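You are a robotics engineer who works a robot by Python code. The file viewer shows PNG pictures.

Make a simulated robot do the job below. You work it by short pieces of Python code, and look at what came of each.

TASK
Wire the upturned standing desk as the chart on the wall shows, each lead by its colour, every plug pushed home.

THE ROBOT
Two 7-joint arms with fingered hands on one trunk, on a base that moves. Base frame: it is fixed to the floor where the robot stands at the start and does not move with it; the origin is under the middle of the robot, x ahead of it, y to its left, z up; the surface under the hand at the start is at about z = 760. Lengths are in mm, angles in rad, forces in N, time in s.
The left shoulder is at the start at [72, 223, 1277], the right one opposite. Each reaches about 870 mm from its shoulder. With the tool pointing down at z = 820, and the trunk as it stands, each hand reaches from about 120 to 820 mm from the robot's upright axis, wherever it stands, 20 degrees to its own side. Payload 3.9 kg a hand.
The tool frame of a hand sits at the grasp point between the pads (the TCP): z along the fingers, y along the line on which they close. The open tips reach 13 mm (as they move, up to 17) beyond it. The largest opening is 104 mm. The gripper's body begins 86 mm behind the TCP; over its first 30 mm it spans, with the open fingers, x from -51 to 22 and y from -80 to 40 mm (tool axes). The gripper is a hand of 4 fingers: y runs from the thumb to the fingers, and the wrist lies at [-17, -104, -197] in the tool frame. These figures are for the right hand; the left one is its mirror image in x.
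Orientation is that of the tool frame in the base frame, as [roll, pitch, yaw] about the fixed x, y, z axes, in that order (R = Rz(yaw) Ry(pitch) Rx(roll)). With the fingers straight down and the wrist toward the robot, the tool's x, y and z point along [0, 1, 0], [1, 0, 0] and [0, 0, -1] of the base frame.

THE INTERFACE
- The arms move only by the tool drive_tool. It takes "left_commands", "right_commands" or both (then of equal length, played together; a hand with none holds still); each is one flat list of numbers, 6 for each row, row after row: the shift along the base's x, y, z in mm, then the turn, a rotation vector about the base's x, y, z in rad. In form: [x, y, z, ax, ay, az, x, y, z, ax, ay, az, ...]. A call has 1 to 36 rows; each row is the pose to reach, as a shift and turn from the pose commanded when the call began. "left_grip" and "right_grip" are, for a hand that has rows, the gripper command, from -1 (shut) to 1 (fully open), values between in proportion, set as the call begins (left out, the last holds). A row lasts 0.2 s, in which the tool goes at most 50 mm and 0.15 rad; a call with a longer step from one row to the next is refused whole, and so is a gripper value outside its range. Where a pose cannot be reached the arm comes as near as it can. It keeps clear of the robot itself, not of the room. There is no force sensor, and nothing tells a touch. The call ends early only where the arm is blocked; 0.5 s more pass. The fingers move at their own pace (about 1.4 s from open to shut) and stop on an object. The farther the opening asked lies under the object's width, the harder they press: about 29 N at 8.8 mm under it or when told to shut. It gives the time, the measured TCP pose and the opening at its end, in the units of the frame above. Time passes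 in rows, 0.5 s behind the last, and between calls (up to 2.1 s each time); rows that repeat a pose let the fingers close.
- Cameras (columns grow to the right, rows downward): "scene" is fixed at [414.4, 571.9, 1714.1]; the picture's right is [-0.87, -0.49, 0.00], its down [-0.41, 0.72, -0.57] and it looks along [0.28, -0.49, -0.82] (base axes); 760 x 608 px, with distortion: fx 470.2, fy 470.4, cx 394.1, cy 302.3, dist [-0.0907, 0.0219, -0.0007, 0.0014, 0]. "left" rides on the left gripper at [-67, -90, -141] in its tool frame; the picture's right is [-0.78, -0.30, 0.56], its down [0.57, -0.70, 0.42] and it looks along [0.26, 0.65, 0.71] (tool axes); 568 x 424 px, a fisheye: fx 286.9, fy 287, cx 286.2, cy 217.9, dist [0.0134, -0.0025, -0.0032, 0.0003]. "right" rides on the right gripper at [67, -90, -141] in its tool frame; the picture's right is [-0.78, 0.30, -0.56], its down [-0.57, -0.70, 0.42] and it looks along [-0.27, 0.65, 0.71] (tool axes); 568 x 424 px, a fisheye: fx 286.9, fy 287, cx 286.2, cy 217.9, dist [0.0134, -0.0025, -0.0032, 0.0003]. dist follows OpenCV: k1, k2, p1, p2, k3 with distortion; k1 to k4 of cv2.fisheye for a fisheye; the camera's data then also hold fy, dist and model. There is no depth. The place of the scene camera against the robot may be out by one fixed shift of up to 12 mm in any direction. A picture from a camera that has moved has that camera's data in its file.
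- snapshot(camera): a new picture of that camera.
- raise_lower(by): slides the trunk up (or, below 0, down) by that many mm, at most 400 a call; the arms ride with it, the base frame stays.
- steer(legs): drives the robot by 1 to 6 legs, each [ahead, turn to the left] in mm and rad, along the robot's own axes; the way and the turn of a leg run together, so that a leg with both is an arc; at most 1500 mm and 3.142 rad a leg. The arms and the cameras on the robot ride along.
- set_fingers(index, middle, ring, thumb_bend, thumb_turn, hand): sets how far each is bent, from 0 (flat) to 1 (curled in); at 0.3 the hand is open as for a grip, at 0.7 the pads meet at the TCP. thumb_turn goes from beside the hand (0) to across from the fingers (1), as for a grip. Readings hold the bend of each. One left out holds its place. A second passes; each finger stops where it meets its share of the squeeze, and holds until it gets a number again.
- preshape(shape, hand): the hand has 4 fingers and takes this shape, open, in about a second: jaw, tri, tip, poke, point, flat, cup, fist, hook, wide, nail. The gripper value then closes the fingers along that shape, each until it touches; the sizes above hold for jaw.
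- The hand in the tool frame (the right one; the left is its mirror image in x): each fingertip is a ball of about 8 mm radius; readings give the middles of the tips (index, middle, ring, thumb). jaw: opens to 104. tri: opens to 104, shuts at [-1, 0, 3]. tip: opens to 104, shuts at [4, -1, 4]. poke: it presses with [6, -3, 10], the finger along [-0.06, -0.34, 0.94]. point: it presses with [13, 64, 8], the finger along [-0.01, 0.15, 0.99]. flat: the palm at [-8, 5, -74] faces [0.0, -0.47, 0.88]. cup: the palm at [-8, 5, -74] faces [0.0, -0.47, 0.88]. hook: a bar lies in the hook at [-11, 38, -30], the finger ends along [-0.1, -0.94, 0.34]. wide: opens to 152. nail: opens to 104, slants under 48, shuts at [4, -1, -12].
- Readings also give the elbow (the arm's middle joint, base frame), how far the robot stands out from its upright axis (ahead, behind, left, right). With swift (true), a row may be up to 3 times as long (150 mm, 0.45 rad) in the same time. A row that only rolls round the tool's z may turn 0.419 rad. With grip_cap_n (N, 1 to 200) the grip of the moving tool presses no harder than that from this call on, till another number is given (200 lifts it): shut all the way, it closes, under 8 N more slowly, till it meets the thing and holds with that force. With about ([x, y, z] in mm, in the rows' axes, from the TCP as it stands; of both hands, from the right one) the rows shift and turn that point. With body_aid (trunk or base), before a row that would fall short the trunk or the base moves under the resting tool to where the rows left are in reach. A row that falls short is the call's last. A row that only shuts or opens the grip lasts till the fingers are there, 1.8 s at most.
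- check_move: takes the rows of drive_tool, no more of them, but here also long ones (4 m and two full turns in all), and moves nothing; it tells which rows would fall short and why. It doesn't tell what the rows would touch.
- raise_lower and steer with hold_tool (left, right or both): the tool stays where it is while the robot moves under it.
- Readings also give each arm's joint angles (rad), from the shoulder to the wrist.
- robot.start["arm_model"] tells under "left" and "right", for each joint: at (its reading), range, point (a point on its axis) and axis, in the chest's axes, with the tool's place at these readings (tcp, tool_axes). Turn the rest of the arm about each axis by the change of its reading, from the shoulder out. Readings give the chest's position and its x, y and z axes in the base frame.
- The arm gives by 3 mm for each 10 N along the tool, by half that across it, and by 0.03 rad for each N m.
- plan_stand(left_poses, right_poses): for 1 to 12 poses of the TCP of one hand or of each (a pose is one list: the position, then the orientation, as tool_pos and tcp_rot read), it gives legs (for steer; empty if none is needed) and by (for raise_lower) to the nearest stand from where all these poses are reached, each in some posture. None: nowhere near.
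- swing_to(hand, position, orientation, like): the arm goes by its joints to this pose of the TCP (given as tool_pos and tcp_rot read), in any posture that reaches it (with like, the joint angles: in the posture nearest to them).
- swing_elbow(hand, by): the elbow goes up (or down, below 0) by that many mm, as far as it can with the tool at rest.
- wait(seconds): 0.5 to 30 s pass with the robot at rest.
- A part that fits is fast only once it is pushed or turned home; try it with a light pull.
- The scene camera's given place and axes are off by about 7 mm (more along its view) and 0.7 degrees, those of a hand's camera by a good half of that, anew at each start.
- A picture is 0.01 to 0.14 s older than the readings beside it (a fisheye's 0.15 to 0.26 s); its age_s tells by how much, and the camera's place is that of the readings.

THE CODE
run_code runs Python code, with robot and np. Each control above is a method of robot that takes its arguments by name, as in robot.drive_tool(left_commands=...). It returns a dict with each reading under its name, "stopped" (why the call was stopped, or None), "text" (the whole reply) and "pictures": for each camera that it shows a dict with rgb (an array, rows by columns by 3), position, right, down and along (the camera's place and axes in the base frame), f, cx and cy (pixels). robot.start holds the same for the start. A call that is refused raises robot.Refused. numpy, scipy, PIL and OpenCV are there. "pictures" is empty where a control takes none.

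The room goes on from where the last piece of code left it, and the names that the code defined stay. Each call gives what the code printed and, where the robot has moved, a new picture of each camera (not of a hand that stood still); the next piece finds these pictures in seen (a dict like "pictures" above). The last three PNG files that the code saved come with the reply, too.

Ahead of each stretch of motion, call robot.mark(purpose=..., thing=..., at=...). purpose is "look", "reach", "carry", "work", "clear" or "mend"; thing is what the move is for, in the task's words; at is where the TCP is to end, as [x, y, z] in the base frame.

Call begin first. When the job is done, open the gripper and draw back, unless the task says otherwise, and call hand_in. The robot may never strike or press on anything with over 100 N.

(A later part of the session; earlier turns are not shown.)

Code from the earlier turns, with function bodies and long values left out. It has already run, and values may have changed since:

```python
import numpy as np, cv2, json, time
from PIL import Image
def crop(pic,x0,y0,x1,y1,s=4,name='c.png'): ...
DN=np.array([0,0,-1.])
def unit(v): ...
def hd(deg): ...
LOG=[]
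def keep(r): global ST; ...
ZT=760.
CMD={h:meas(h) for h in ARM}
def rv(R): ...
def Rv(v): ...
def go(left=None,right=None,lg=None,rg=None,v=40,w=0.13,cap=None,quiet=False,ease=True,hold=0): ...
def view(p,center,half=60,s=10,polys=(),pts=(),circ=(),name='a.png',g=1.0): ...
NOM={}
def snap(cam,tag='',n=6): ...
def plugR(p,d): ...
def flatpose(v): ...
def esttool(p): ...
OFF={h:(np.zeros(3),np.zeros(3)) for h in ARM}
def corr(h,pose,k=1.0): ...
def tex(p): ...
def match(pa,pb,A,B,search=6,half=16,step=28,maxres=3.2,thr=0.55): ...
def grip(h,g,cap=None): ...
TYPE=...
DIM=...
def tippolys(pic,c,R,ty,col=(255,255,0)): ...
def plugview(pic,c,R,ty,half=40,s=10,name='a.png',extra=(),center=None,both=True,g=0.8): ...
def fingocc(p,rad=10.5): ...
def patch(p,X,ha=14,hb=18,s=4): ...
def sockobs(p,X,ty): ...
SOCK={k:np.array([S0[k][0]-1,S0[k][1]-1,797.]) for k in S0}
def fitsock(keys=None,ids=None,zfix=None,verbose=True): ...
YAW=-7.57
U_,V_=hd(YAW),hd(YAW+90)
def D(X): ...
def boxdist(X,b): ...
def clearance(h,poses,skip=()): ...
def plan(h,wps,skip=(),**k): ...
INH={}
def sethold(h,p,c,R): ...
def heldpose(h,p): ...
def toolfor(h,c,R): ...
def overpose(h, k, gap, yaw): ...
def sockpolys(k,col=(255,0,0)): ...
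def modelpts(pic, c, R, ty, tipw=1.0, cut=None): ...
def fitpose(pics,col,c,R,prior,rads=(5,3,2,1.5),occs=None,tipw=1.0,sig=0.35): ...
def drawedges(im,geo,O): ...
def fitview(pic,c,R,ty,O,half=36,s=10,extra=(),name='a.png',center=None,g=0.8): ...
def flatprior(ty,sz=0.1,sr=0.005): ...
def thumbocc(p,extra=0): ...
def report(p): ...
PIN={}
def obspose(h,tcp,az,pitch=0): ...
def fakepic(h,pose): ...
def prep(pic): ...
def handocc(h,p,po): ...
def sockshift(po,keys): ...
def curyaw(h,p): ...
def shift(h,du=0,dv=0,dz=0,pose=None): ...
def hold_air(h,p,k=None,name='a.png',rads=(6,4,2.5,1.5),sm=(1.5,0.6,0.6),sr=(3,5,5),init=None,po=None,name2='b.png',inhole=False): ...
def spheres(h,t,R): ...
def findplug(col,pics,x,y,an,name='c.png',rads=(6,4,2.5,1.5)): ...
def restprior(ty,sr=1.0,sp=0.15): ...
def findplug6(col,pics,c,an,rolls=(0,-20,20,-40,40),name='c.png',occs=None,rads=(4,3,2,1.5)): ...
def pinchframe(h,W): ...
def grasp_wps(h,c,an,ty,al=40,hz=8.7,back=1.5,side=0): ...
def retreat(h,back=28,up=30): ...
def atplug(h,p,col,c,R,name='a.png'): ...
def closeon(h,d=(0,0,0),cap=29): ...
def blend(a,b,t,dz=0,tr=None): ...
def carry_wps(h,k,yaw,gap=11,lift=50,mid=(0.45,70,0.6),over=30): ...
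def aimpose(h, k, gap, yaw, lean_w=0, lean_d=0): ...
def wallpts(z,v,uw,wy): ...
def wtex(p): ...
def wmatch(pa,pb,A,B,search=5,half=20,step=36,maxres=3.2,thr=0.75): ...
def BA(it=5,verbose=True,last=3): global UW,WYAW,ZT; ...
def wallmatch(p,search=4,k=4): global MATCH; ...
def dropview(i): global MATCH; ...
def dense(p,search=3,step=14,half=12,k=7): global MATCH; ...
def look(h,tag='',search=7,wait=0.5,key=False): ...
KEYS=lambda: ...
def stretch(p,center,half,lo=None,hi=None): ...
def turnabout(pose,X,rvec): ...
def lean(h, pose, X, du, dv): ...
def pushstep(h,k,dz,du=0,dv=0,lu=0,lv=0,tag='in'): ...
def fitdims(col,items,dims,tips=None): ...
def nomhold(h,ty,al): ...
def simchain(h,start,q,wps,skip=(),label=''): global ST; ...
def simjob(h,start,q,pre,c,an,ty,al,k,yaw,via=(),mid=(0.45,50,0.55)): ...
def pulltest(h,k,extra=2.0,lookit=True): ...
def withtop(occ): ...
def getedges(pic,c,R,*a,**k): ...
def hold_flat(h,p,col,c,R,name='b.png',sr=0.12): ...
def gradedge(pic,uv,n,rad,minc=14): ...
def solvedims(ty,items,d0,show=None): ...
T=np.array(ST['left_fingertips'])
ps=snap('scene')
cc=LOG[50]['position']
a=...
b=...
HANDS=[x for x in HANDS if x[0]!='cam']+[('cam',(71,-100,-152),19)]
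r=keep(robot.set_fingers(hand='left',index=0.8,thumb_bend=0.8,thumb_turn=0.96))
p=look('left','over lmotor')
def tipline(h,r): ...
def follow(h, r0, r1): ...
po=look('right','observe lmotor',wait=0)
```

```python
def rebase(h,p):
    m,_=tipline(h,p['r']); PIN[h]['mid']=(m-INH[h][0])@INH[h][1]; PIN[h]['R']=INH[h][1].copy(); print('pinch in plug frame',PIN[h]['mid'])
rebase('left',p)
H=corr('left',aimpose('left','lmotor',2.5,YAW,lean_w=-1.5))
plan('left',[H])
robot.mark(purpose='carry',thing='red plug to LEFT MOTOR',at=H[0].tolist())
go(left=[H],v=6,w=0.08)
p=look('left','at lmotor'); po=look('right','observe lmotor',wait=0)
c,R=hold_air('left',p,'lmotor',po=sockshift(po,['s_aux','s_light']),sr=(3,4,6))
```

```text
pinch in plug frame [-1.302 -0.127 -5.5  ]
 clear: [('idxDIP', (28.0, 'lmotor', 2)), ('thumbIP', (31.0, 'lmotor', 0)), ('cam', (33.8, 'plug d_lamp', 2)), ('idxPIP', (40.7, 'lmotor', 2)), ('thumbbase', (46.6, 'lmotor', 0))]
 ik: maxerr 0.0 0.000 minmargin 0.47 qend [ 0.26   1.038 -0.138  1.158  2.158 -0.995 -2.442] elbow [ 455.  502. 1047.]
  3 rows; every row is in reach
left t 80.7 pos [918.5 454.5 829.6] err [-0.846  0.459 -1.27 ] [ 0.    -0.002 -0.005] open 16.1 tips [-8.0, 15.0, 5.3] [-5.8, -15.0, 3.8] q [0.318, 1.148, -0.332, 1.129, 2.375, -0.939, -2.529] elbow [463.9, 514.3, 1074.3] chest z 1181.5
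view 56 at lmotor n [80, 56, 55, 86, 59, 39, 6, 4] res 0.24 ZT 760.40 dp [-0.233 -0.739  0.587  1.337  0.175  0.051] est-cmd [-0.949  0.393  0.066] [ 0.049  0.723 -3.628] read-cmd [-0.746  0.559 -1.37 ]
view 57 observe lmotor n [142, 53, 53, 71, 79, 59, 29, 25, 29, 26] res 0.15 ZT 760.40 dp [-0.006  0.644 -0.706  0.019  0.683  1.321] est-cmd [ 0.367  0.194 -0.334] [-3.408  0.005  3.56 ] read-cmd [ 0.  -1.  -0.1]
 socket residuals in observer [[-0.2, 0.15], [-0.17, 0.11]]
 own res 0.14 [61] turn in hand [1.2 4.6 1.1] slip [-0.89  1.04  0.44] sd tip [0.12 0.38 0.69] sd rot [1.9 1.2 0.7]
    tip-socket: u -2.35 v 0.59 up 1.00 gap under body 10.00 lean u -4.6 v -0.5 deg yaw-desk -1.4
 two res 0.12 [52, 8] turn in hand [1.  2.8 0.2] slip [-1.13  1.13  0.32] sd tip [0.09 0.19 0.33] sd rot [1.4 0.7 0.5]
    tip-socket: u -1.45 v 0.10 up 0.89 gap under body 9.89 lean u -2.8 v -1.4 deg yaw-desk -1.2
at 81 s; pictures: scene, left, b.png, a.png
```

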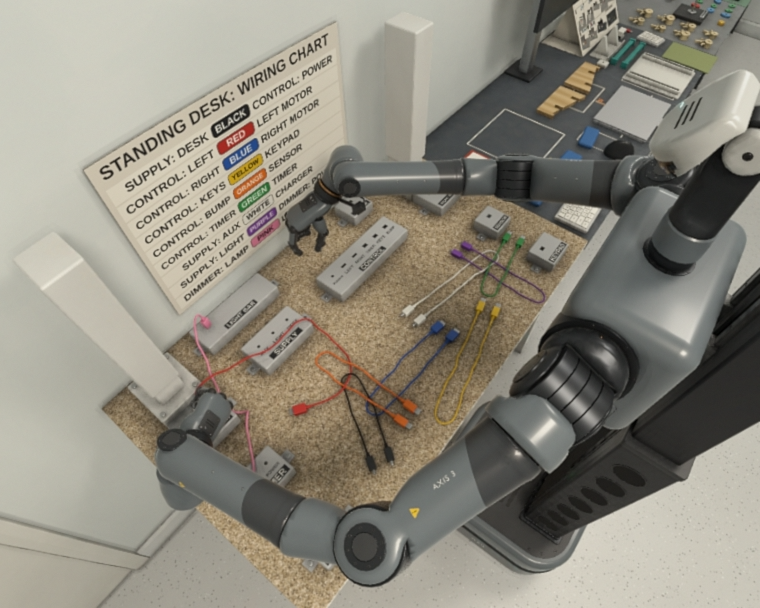

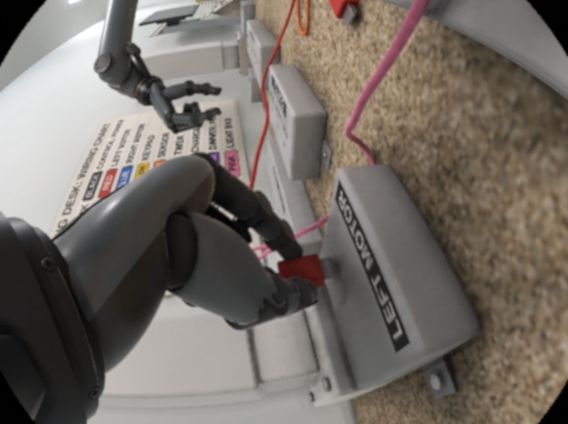

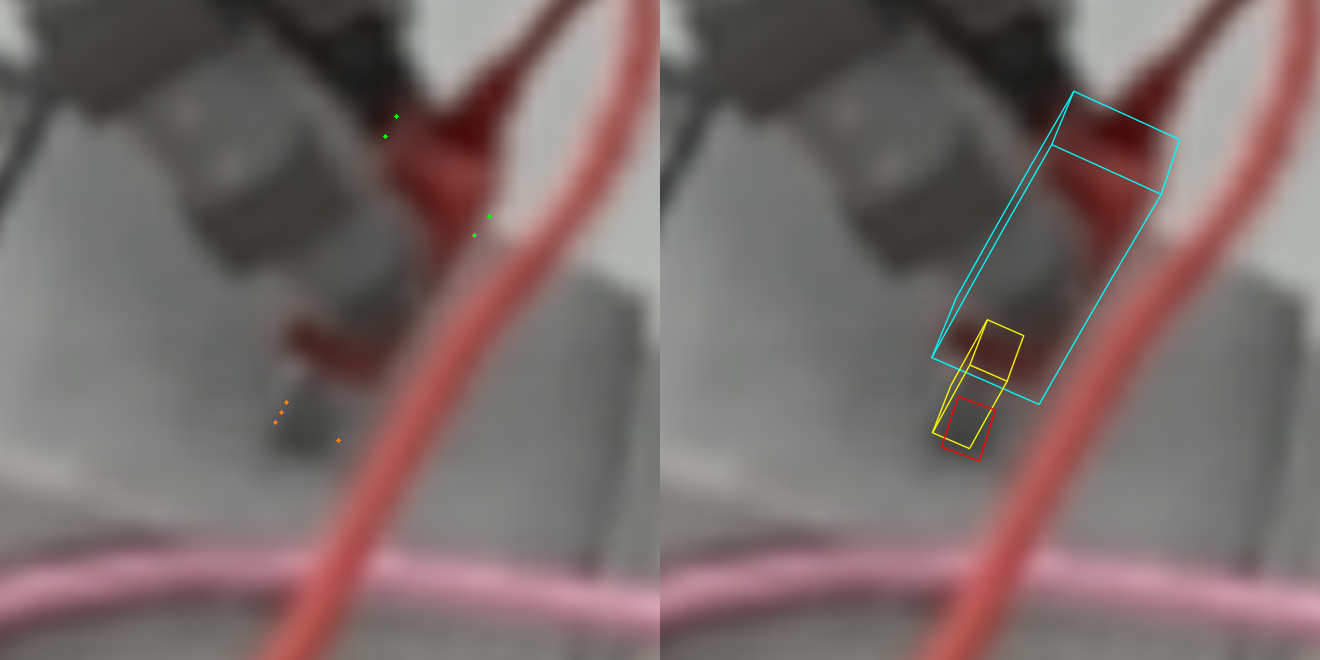

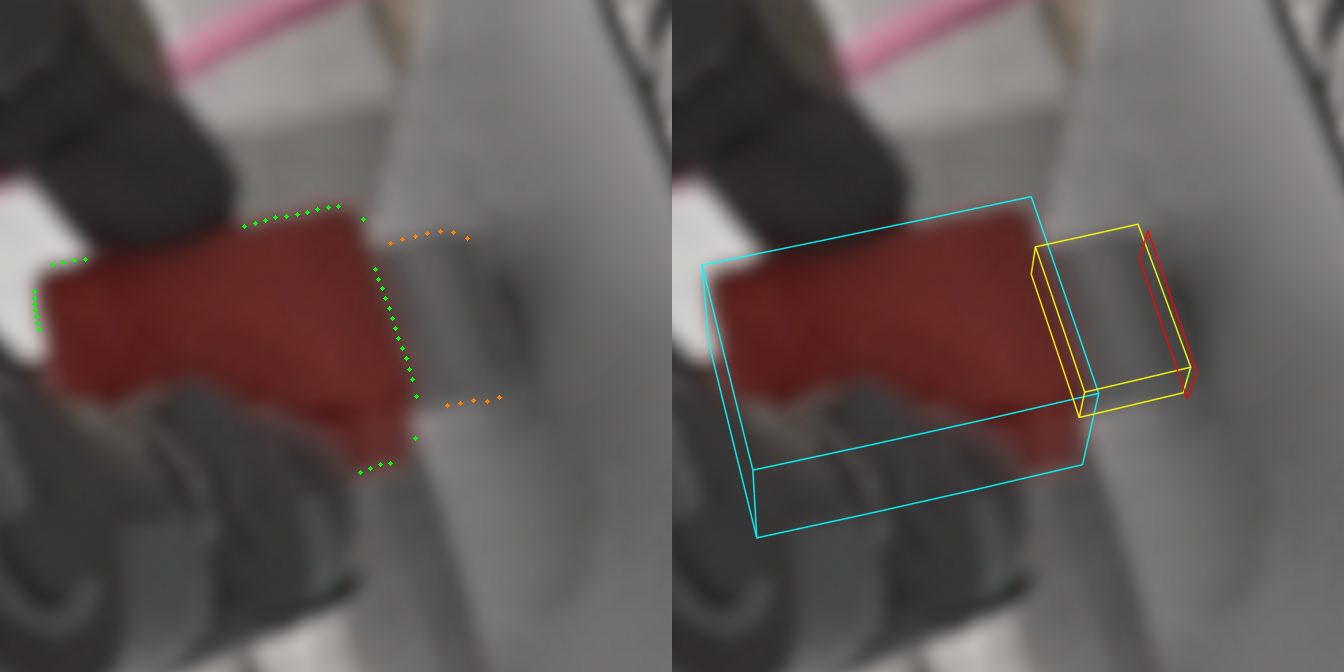

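```python
def align(h,k,du,dv,dz,lu=0,lv=0,yaw=0,pose=None):
    X=SOCK[k]-OFF[h][0]; A=lean(h,pose or CMD[h],X,lu,lv); A=turnabout(A,X,np.radians([0,0,yaw])); return shift(h,du,dv,dz,A)
robot.mark(purpose='work',thing='push red plug into LEFT MOTOR',at=shift('left',1.4,0,-10)[0].tolist())
A=align('left','lmotor',1.4,-0.1,-0.2,lu=2,yaw=1)
go(left=[A,shift('left',0,0,-5,A)],v=1.6,w=0.02,ease=False,cap=26)
p=look('left','in lmotor'); c,R=hold_air('left',p,'lmotor',sr=(3,5,8))
```

```text
left t 82.5 pos [919.6 455.6 826.3] err [0.127 1.784 0.823] [ 0.002  0.002 -0.002] open 16.1 tips [-8.0, 15.0, 5.3] [-3.8, -15.2, 4.5] q [0.288, 1.133, -0.305, 1.14, 2.386, -0.908, -2.566] elbow [455.4, 511.7, 1067.4] chest z 1182.5
view 58 in lmotor n [70, 51, 55, 76, 59, 30, 5, 5] res 0.23 ZT 760.34 dp [-0.006 -0.608  0.498  0.225 -0.052 -0.168] est-cmd [-1.204  0.349  2.143] [ 2.788  1.816 -2.201] read-cmd [0.127 1.784 0.823]
 own res 0.11 [52] turn in hand [1.8 4.1 7.2] slip [0.23 1.43 0.34] sd tip [0.11 0.35 0.66] sd rot [1.9 1.  0.5]
    tip-socket: u -0.08 v 2.81 up -0.49 gap under body 8.51 lean u -2.1 v 5.7 deg yaw-desk -0.6
at 83 s; pictures: scene, left, a.png
```

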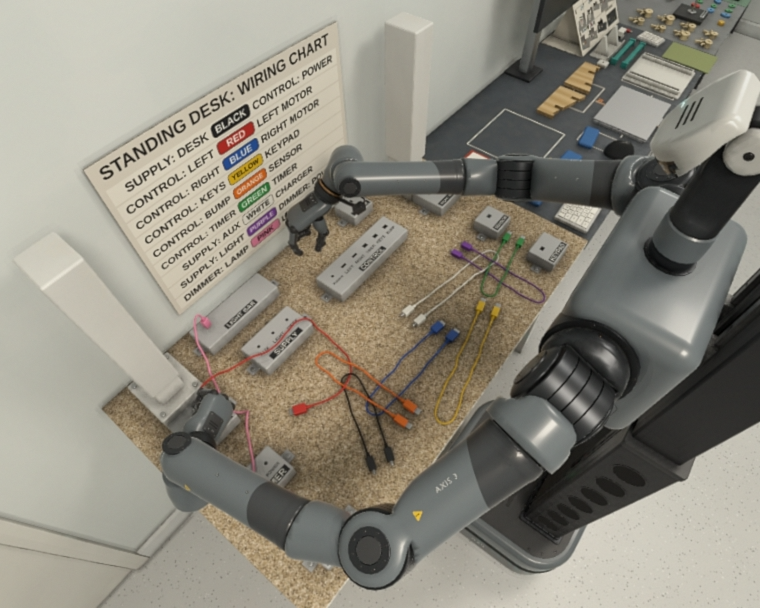

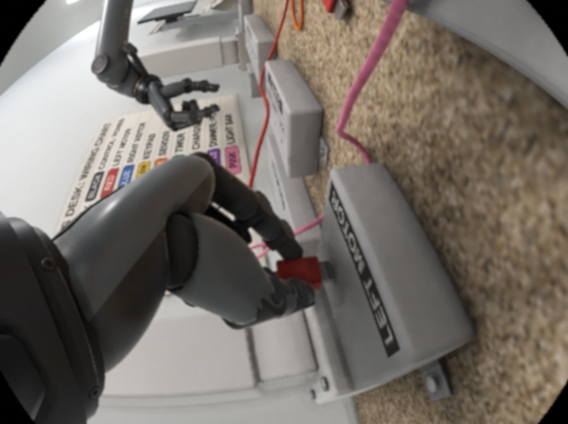

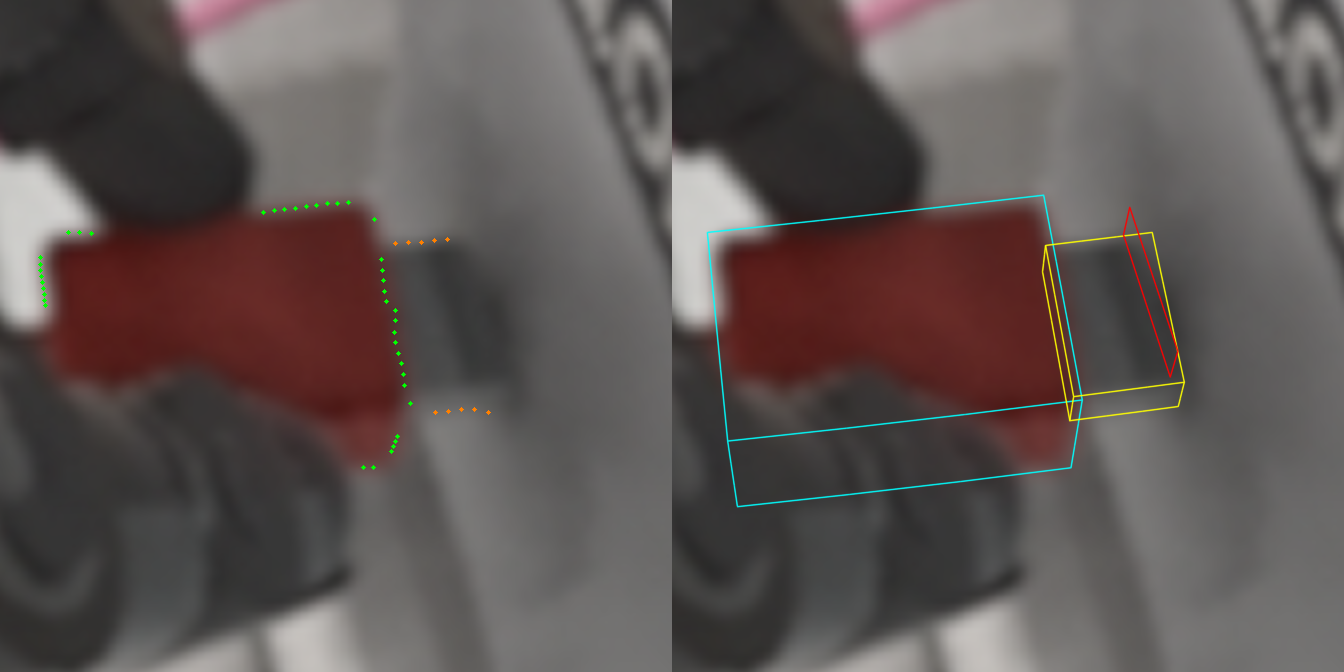

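```python
robot.mark(purpose='mend',thing='red plug into LEFT MOTOR',at=shift('left',0,-1.6,2.5)[0].tolist())
A=align('left','lmotor',0,-1.6,2.6,lv=-1.5)
go(left=[A],v=1.6,w=0.02,ease=False)
p=look('left','in lmotor'); po=look('right','observe lmotor',wait=0)
c,R=hold_air('left',p,'lmotor',po=sockshift(po,['s_aux','s_light']),sr=(3,5,8))
```

```text
left t 83.7 pos [919.2 454.1 827.8] err [-0.169  1.063 -0.204] [ 0.006 -0.002 -0.002] open 16.1 tips [-8.0, 15.0, 5.3] [-3.8, -15.2, 4.5] q [0.276, 1.107, -0.257, 1.133, 2.358, -0.935, -2.552] elbow [456.8, 511.3, 1060.2] chest z 1181.9
view 59 in lmotor n [46, 67, 51, 73, 54, 51, 5, 5] res 0.24 ZT 760.35 dp [-0.218 -0.745 -0.117 -0.198  0.875 -0.691] est-cmd [-0.84   0.618  0.099] [ 4.22  -1.772 -2.267] read-cmd [-0.069  0.863 -0.404]
view 60 observe lmotor n [140, 53, 47, 68, 74, 52, 30, 26, 29, 26] res 0.15 ZT 760.35 dp [-0.52   0.526  0.316 -0.574  0.539 -0.487] est-cmd [ 0.357  0.026 -0.128] [-3.375 -0.441  3.476] read-cmd [-0.1 -1.1  0.1]
 socket residuals in observer [[-0.16, 0.16], [-0.12, 0.13]]
 own res 0.16 [55] turn in hand [3.  4.2 5.5] slip [-0.59  1.34  0.26] sd tip [0.1  0.36 0.68] sd rot [1.9 1.  0.6]
    tip-socket: u 0.33 v 0.91 up -0.83 gap under body 8.17 lean u -2.0 v 2.7 deg yaw-desk -2.0
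 two res 0.18 [52, 2] turn in hand [1.9 3.7 5.3] slip [-0.68  1.24  0.67] sd tip [0.11 0.35 0.68] sd rot [1.9 1.1 0.6]
    tip-socket: u 0.17 v 1.00 up -0.85 gap under body 8.15 lean u -1.5 v 2.5 deg yaw-desk -0.9
at 84 s; pictures: scene, b.png, a.png
```

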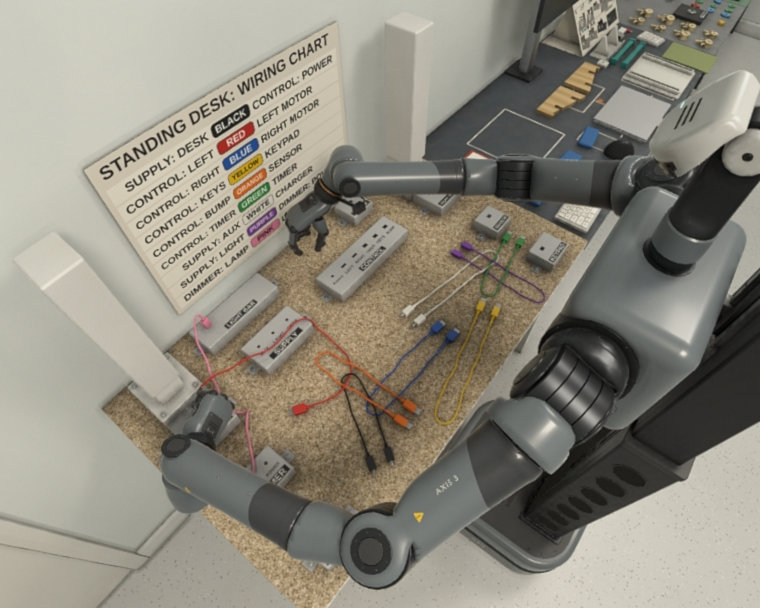

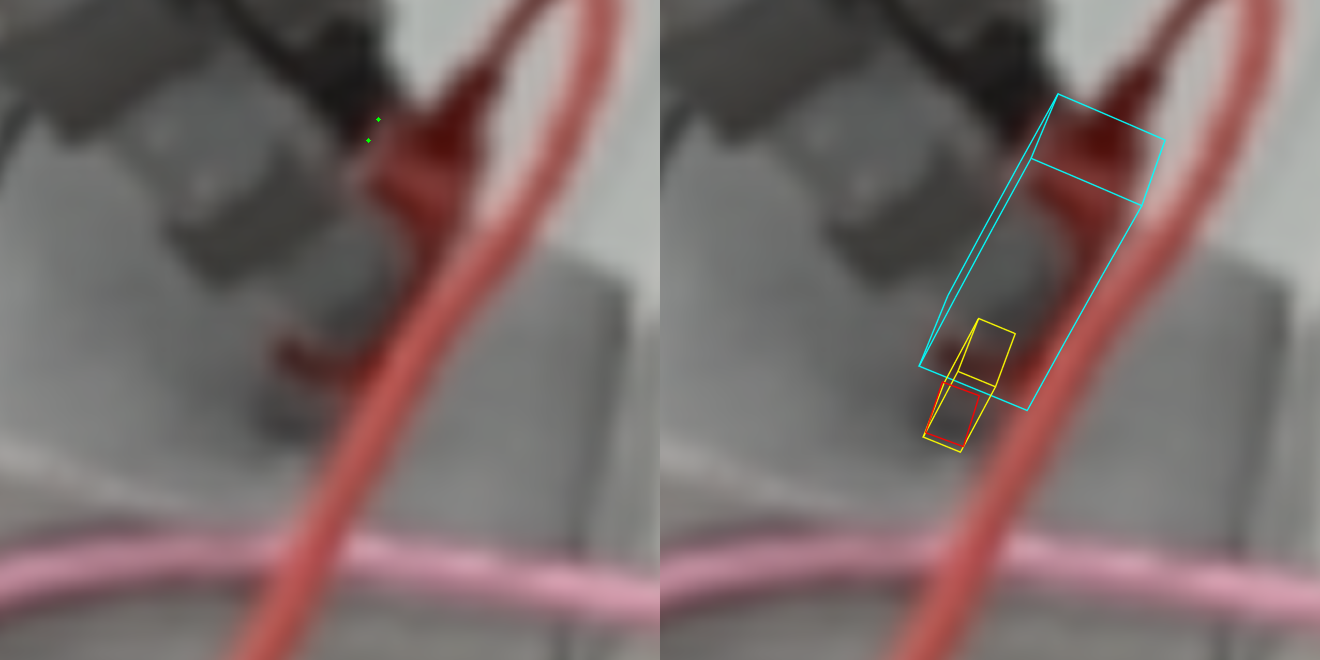

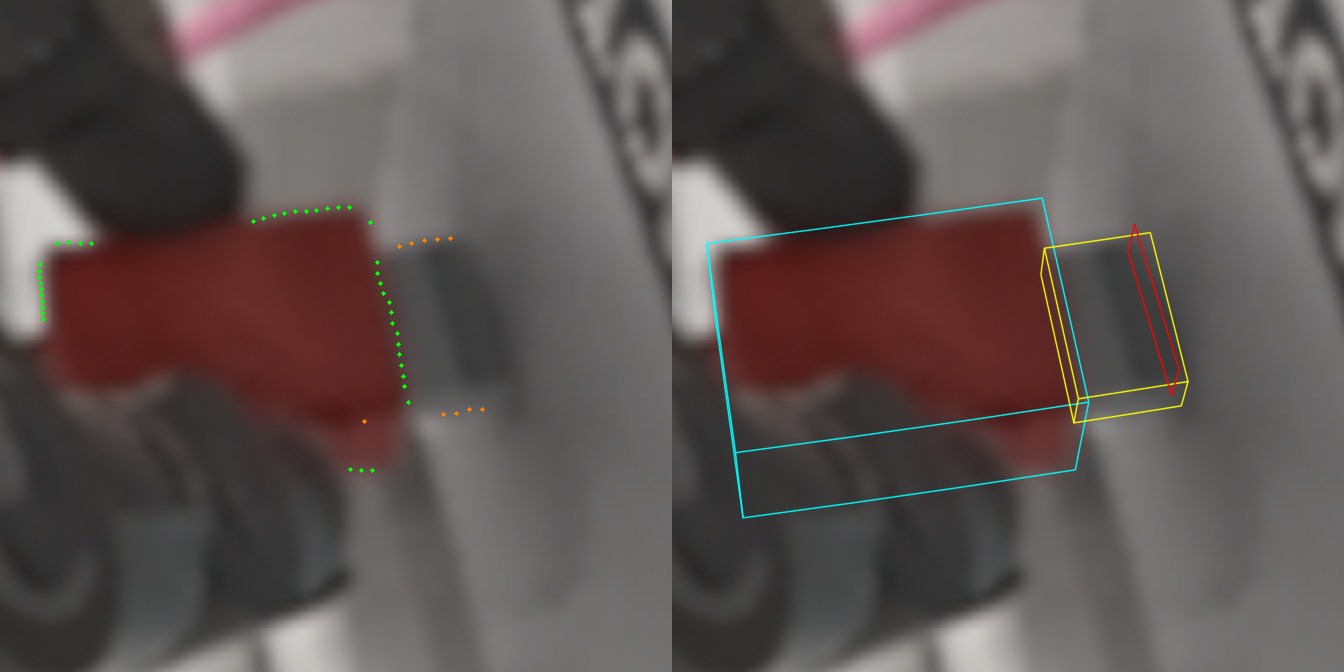

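```python
robot.mark(purpose='work',thing='push red plug into LEFT MOTOR',at=shift('left',0,-1.2,-12)[0].tolist())
A=align('left','lmotor',0,-1.3,-0.2,lv=-4,lu=1,yaw=1)
go(left=[A,align('left','lmotor',0,0,-5.5,lv=-1.5,pose=A)],v=1.6,w=0.025,ease=False)
p=look('left','in lmotor'); c,R=hold_air('left',p,'lmotor',sr=(3,5,8))
```

```text
left t 86.0 pos [918.9 456.5 825.8] err [-0.067  1.776  3.876] [-0.002 -0.    -0.005] open 16.1 tips [-8.0, 15.0, 5.3] [-3.8, -15.2, 4.5] q [0.286, 1.049, -0.206, 1.037, 2.402, -1.011, -2.58] elbow [459.6, 501.9, 1046.9] chest z 1180.6
view 61 in lmotor n [42, 60, 51, 53, 64, 49, 8, 10, 6, 5] res 0.22 ZT 760.37 dp [-0.705 -1.254 -0.363  0.838 -0.094  0.334] est-cmd [-1.471  0.067  3.4  ] [-0.072 -0.994 -3.213] read-cmd [-0.067  1.776  3.876]
 own res 0.14 [52] turn in hand [3.9 3.5 7.1] slip [0.43 1.35 0.24] sd tip [0.09 0.35 0.67] sd rot [1.9 1.  0.5]
    tip-socket: u 0.10 v -0.62 up -2.23 gap under body 6.77 lean u -0.3 v -1.5 deg yaw-desk -2.0
at 87 s; pictures: scene, left, a.png
```

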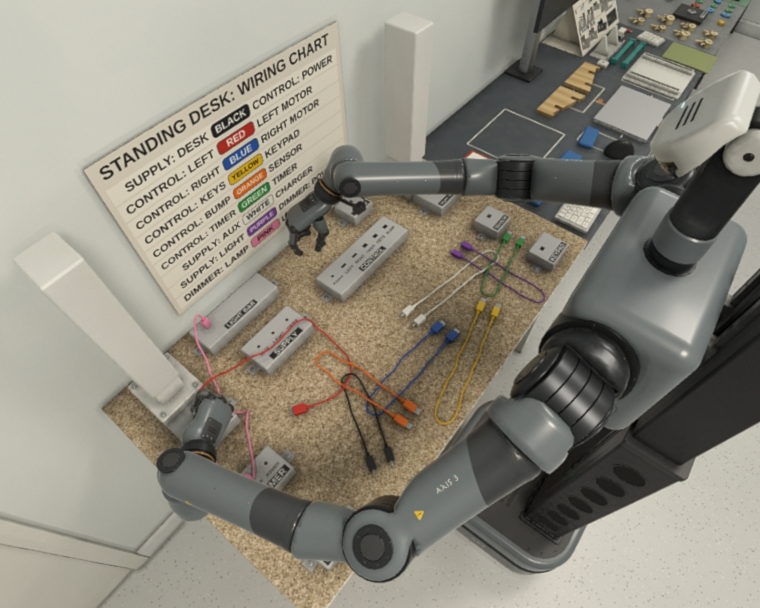

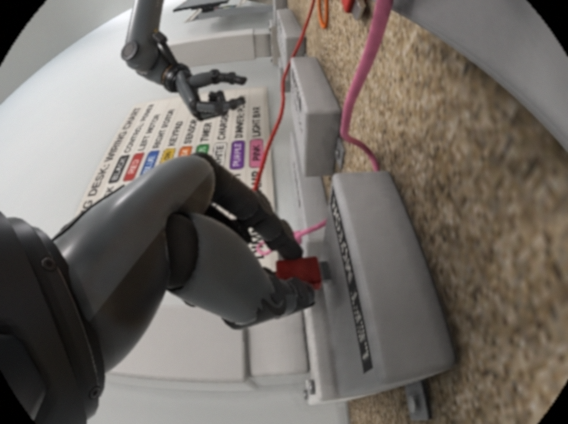

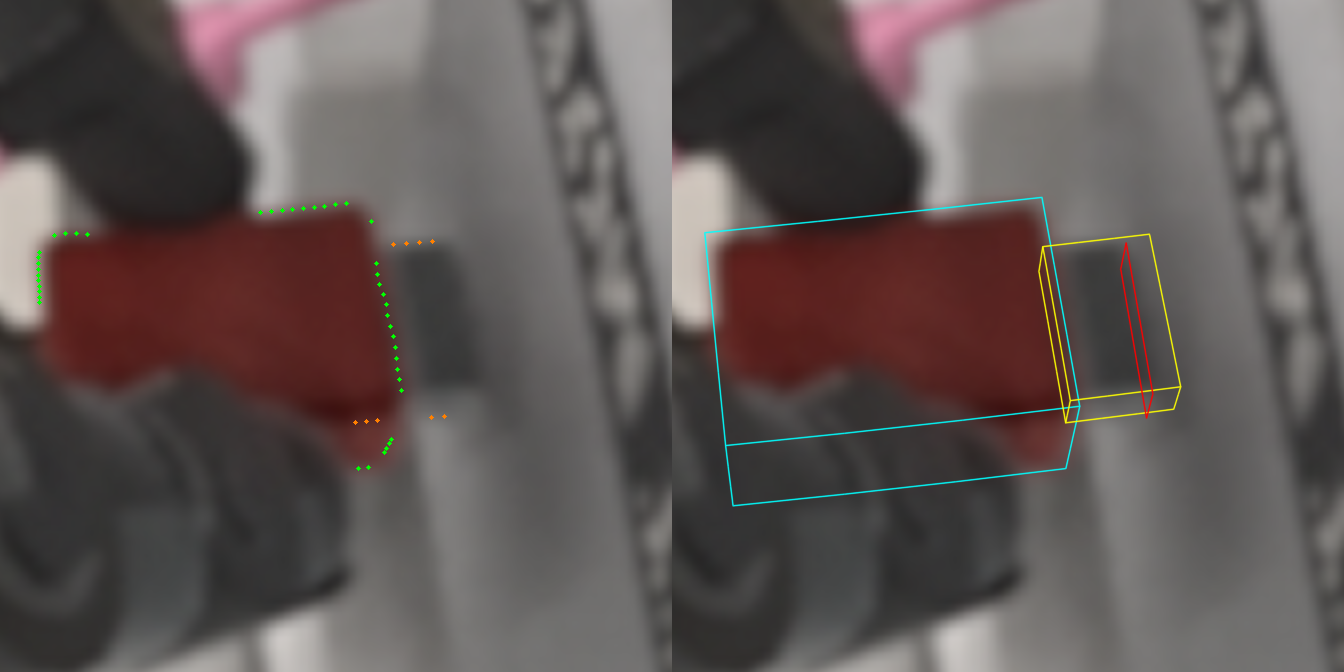

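```python
p,c,R=pushstep('left','lmotor',9,du=0.5,dv=0.3)
print('camera',p['position'][2]-ZT-36,D(p['position']))
```

```text
left t 88.0 pos [918.9 455.7 814.4] err [-0.602  0.744  1.476] [-0.002  0.004 -0.006] open 13.2 tips [-8.0, 13.7, 4.9] [-4.6, -13.4, 3.7] q [0.305, 1.023, -0.206, 0.993, 2.388, -1.03, -2.599] elbow [461.1, 496.1, 1046.2] chest z 1181.4
view 62 in lmotor n [53, 59, 53, 57, 64, 19, 9, 10, 6, 6] res 0.19 ZT 760.39 dp [-0.18  -0.386 -0.339  0.388 -0.016 -0.49 ] est-cmd [-0.801  0.276  1.478] [-0.1    1.951 -4.266] read-cmd [-0.702  0.644  1.576]
 own res 0.09 [4] turn in hand [3.  0.6 5.6] slip [-0.01  1.39  0.86] sd tip [1.52 0.75 0.9 ] sd rot [2.8 2.9 1.9]
    tip-socket: u 0.78 v -0.40 up -13.49 gap under body -4.49 lean u 2.4 v -2.9 deg yaw-desk -0.9
camera 21.008726655296755 [689.41  653.704]
at 89 s; pictures: scene, left, a.png
```

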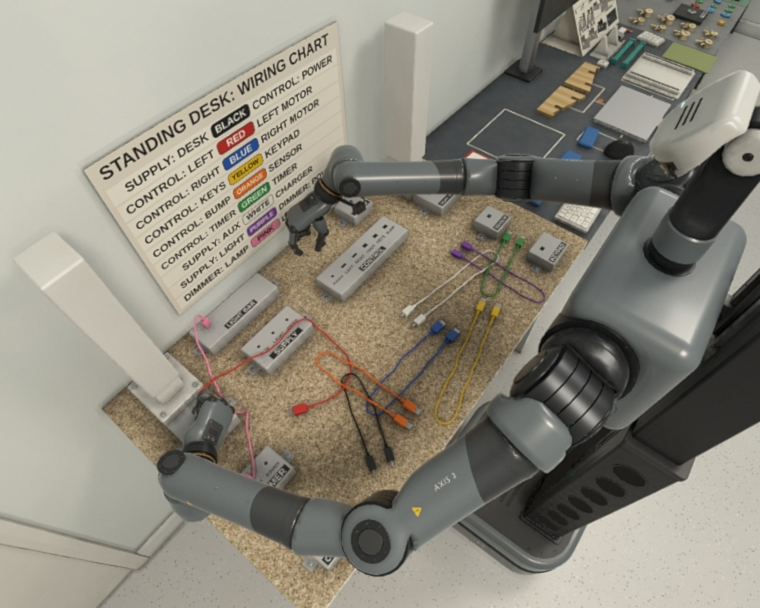

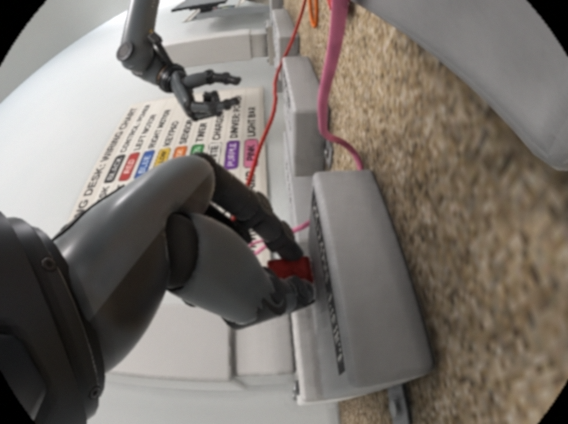

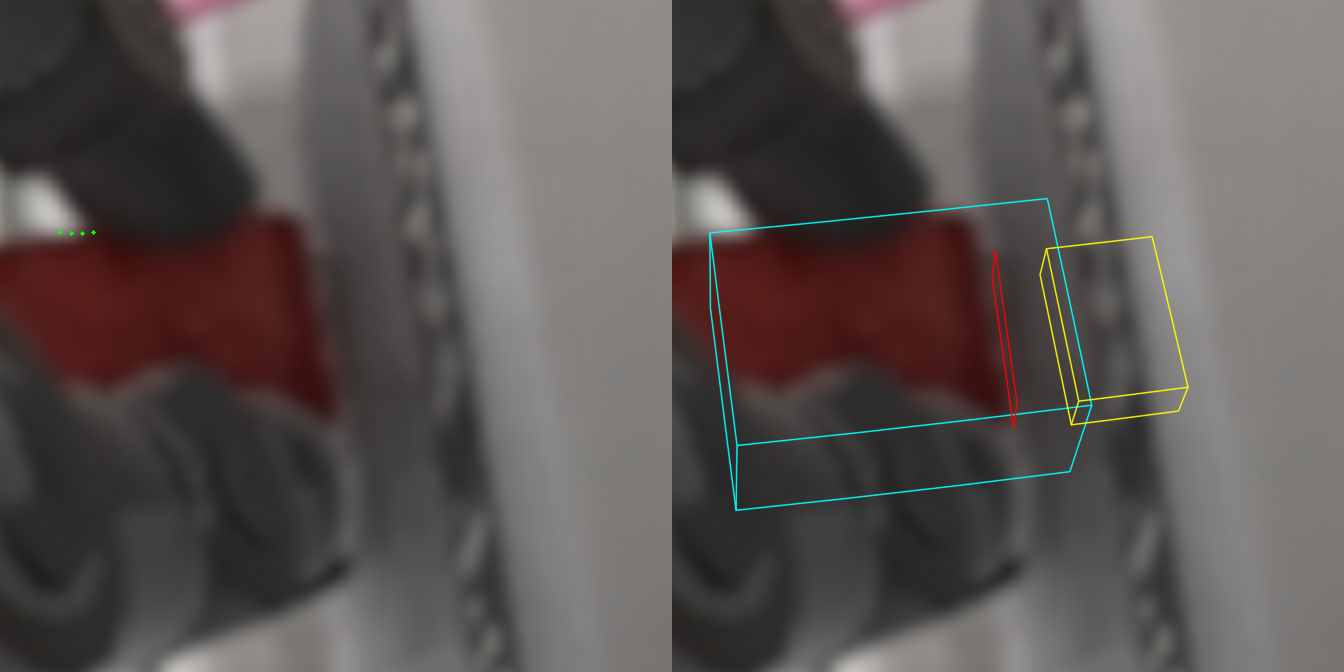

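```python
def seatfit(k,col,pics,occs,yaw=YAW,gap0=0.5,name='a.png',half=42,s=8,rads=(4,2.5,1.8,1.5),sy=2.0):
    ty=TYPE[col]; R0=plugR(DN,hd(yaw)); c0=SOCK[k]+[0,0,DIM[ty][0]/2+gap0]
    def prior(c,R):
        q=c+R[:,0]*(SOCK[k][2]-c[2])/R[2,0]; return np.r_[(q-SOCK[k])[:2]/0.3,rv(R0.T@R)/np.radians([sy,2.5,2.5]),(c[2]-c0[2])/5]
    (c,R),inf=fitpose(pics,col,c0,R0,prior,rads=rads,occs=occs,tipw=0)
    print(k,'gap under body %.2f'%(c[2]-DIM[ty][0]/2-SOCK[k][2]),'sd %.2f'%inf['sdtip'][0],'lean u %.1f v %.1f'%tuple(np.degrees([R[:,0]@U_,R[:,0]@V_])),'res %.2f'%inf['res'],inf['n'])
    if name: Image.fromarray(np.vstack([fitview(p,c,R,ty,o[1],half,s,extra=sockpolys(k),name=None,center=c,g=0.7) for p,o in zip(pics,inf['O'])])).save(name)
    return c,R
po=look('right','observe lmotor',wait=0)
c,R=seatfit('lmotor','red',[p,sockshift(po,['s_aux','s_light'])],[thumbocc(p),handocc('left',p,po)])
t,Rt=esttool(p); T=t+np.array(p['r']['left_fingertips'])@Rt.T; print((T[0]-c)@R,(T[3]-c)@R,T[:,2]-ZT-36)
```

```text
view 63 observe lmotor n [142, 44, 53, 66, 72, 50, 30, 26, 29, 26] res 0.14 ZT 760.38 dp [-0.858  0.635 -0.028  0.517  0.25  -0.011] est-cmd [ 0.259 -0.166  0.125] [-3.287 -0.678  3.394] read-cmd [ 0.5 -1.9  0.9]
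 socket residuals in observer [[-0.07, 0.16], [-0.03, 0.14]]
lmotor gap under body 0.91 sd 0.18 lean u -2.6 v -0.2 res 0.24 [13, 13]
[  3.682 -10.718  -5.918] [ 5.638 15.499 -4.885] [11.375 59.066 76.073  9.32 ]
at 89 s; pictures: a.png
```

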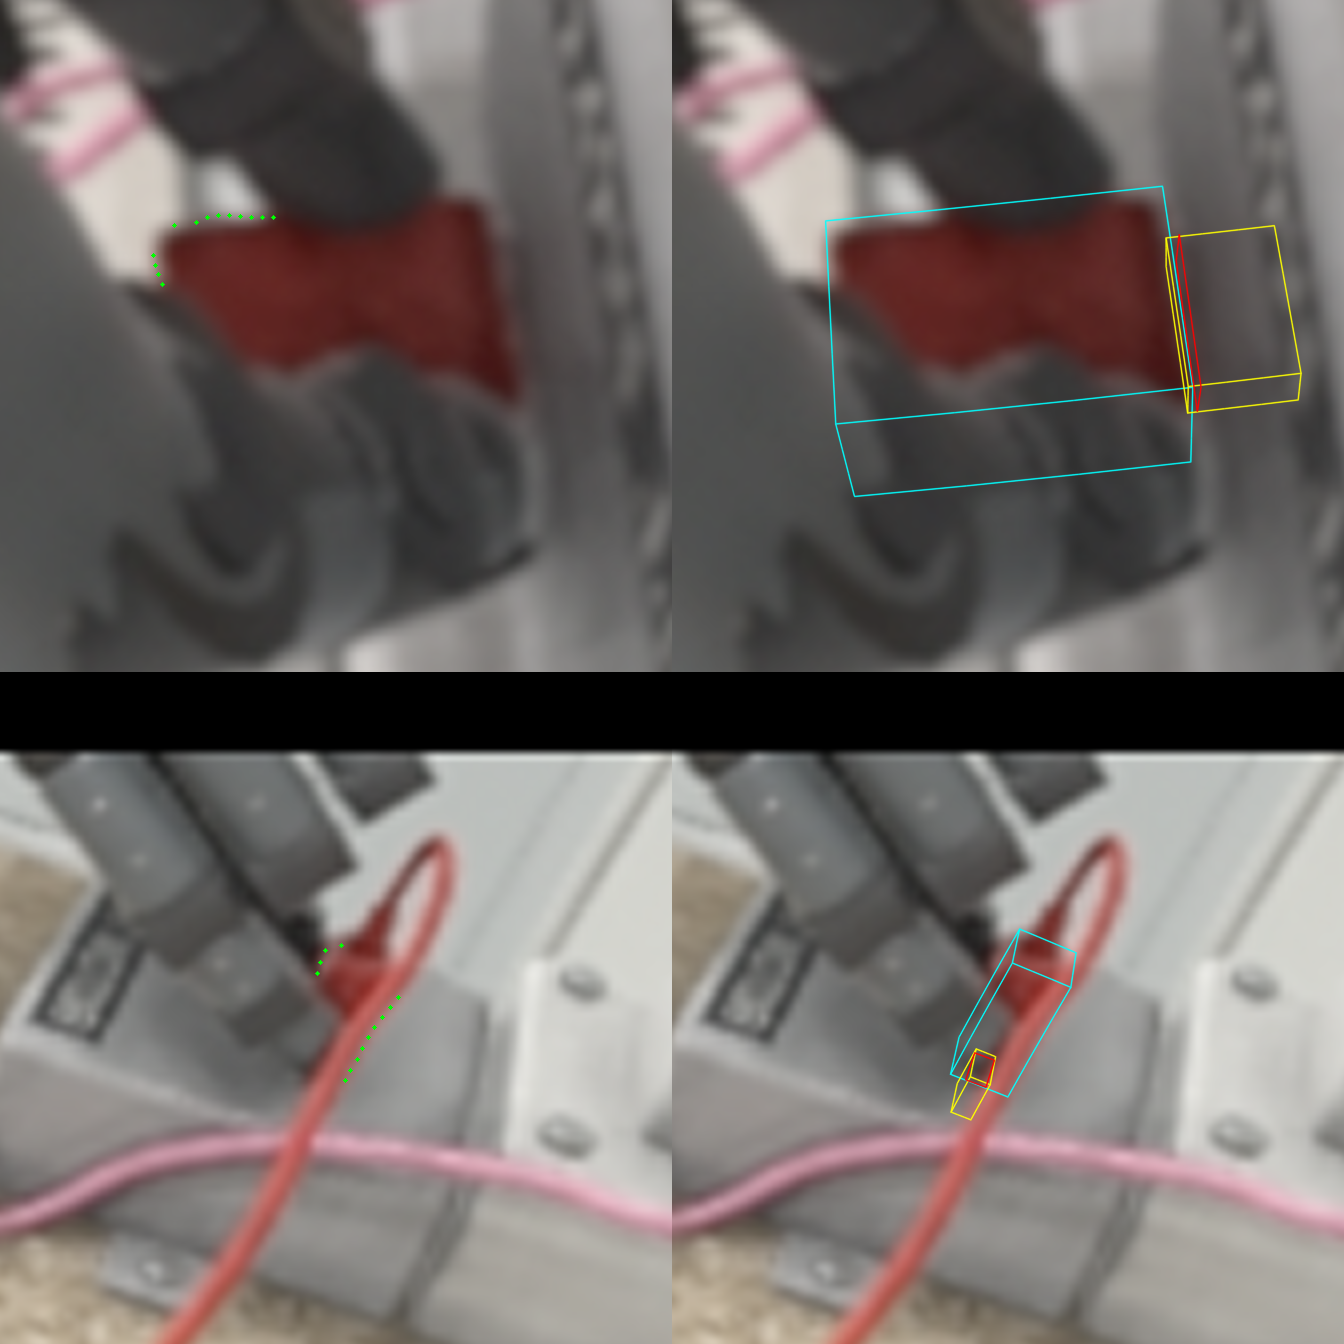

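```python
def fingers(h,**k):
    r=keep(robot.set_fingers(hand=h,**k)); print('fingers',r['time'],r['stopped'],'open',r[h+'_opening'],r[h+'_bend'],r[h+'_fingertips'][0],r[h+'_fingertips'][3]); return r
mid=((T[0]+T[3])/2-c)@R
dlt=R@(np.array([-2.5,-0.2,-1.5])-mid)+[0,0,OFF['left'][0][2]]; print(mid,dlt)
robot.mark(purpose='mend',thing='fresh hold on the red plug in LEFT MOTOR',at=(CMD['left'][0]+dlt).tolist())
fingers('left',index=0.58,thumb_bend=0.58,thumb_turn=0.955)
go(left=[(CMD['left'][0]+dlt,CMD['left'][1])],v=6,cap=200)
fingers('left',index=0.85,thumb_bend=0.85,thumb_turn=0.955)
p=look('left','regrip lmotor'); print(ST['left_fingertips'])
c,R=seatfit('lmotor','red',[p],[thumbocc(p)])
t,Rt=esttool(p); T=t+np.array(p['r']['left_fingertips'])@Rt.T; print((T[0]-c)@R,(T[3]-c)@R)
```

```text
[ 4.66   2.39  -5.402] [ 3.993 -2.924  8.457]
fingers 89.8 None open 49.2 [0.58, 1.0, 1.0, 0.42, 0.98] [-9.9, 21.8, 5.3] [-2.0, -39.8, 2.2]
left t 90.7 pos [923.7 451.2 825.1] err [ 0.205 -0.831  3.719] [ 0.004 -0.005 -0.003] open 65.6 tips [-9.9, 21.8, 5.3] [-7.3, -57.7, 1.3] q [0.302, 1.035, -0.206, 1.028, 2.382, -1.005, -2.578] elbow [463.3, 495.7, 1044.0] chest z 1180.3
fingers 92.0 None open 16.2 [0.61, 1.0, 1.0, 0.63, 0.99] [-7.6, 18.3, 4.9] [-4.4, -12.8, 2.3]
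view 64 regrip lmotor n [45, 58, 48, 56, 49, 48, 10, 12, 7, 7] res 0.17 ZT 760.42 dp [-1.119 -0.444 -0.176 -1.623  1.913  0.661] est-cmd [-0.472  4.717 -1.381] [1.336 0.173 2.975] read-cmd [ 1.205  5.369 -1.581]
[[-9.1, 20.1, 4.7], [10.9, -1.9, -59.5], [30.1, -4.9, -63.5], [-5.9, -9.7, 1.3]]
lmotor gap under body 1.07 sd 0.15 lean u 1.3 v 7.5 res 0.22 [37]
[ -4.99  -13.392   0.231] [ 0.947 15.999 -3.05 ]
at 93 s; pictures: scene, left, a.png
```

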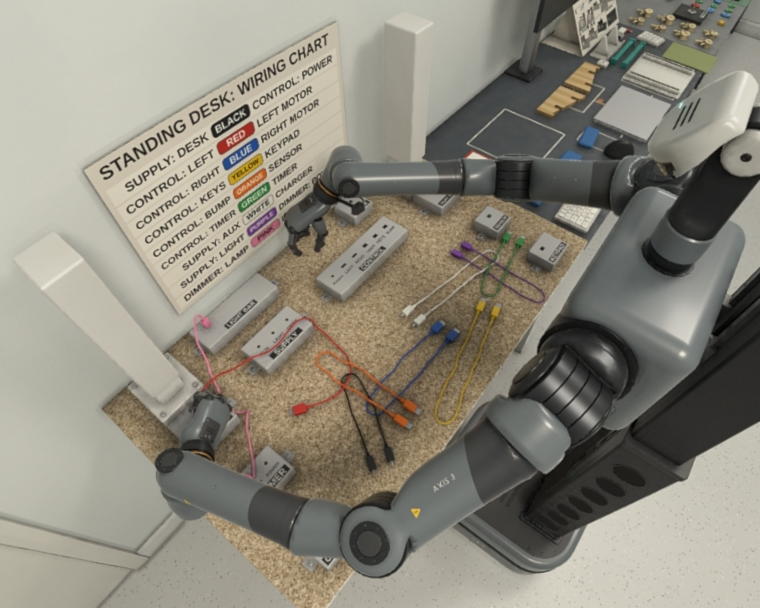

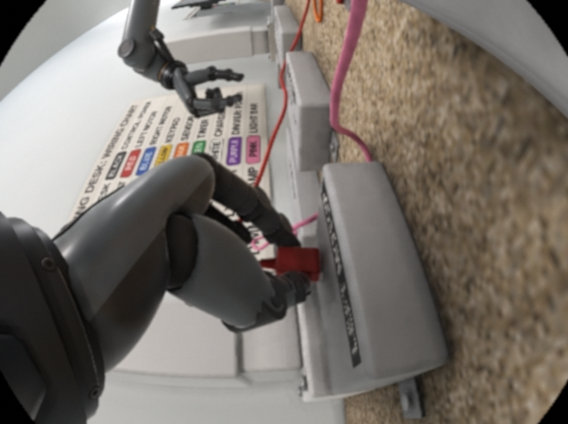

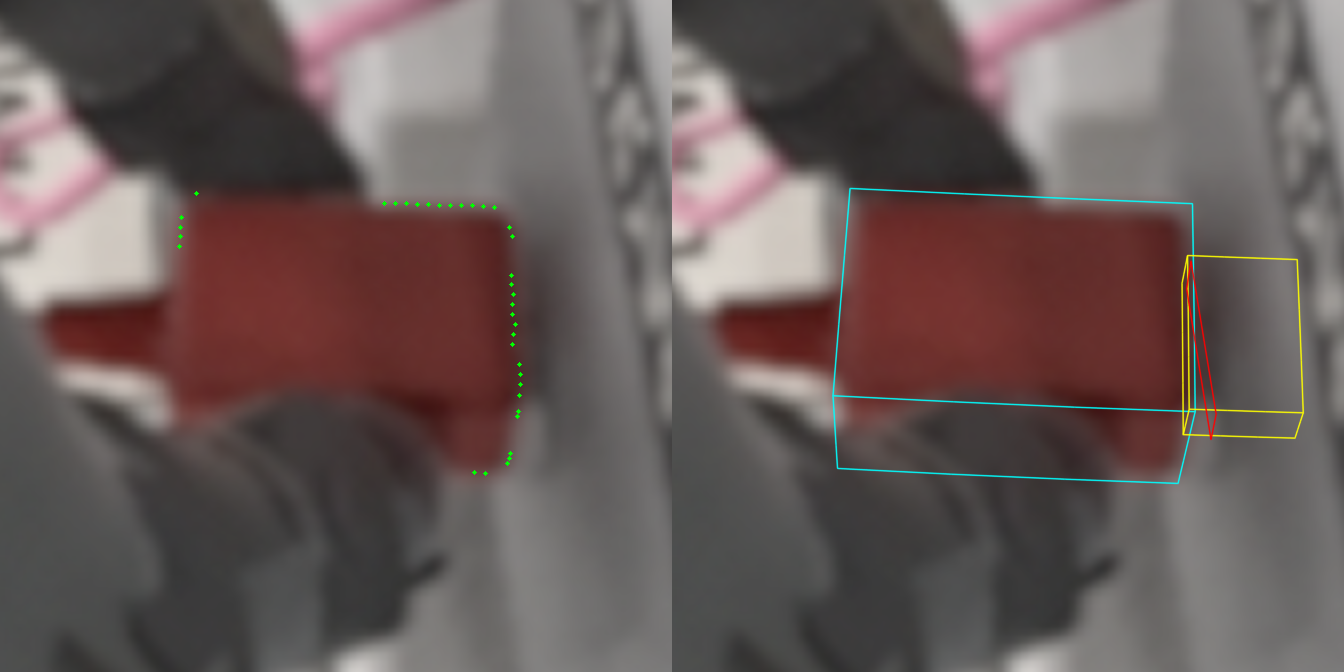

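```python
p=LOG[-1]; print(p['cam'],p['tag'],p['id'],len(LOG))
pl=snap('left','state'); pr_=snap('right','state'); ps_=snap('scene','state')
Image.fromarray(pl['rgb']).resize((1136,848),Image.LANCZOS).save('a.png')
Image.fromarray(pr_['rgb']).resize((1136,848),Image.LANCZOS).save('b.png')
Image.fromarray(ps_['rgb']).resize((1520,1216),Image.LANCZOS).save('c.png')
print(CMD['left'],OFF['left'],PIN['left'],INH['left'])
```

```text
left regrip lmotor 64 65
(array([923.495, 452.031, 821.381]), array([[ 0.572, -0.063,  0.818],
       [ 0.146, -0.973, -0.177],
       [ 0.807,  0.221, -0.548]])) (array([-0.472,  4.717, -1.381]), array([0.001, 0.   , 0.003])) {'mid': array([-1.302, -0.127, -5.5  ]), 'R': array([[-0.799,  0.077,  0.597],
       [-0.07 , -0.997,  0.036],
       [ 0.598, -0.013,  0.802]]), 'col': 'red'} (array([-5.123,  1.03 ,  8.759]), array([[-0.792,  0.187,  0.581],
       [-0.168, -0.982,  0.087],
       [ 0.587, -0.029,  0.809]]))
at 93 s; pictures: a.png, b.png, c.png
```

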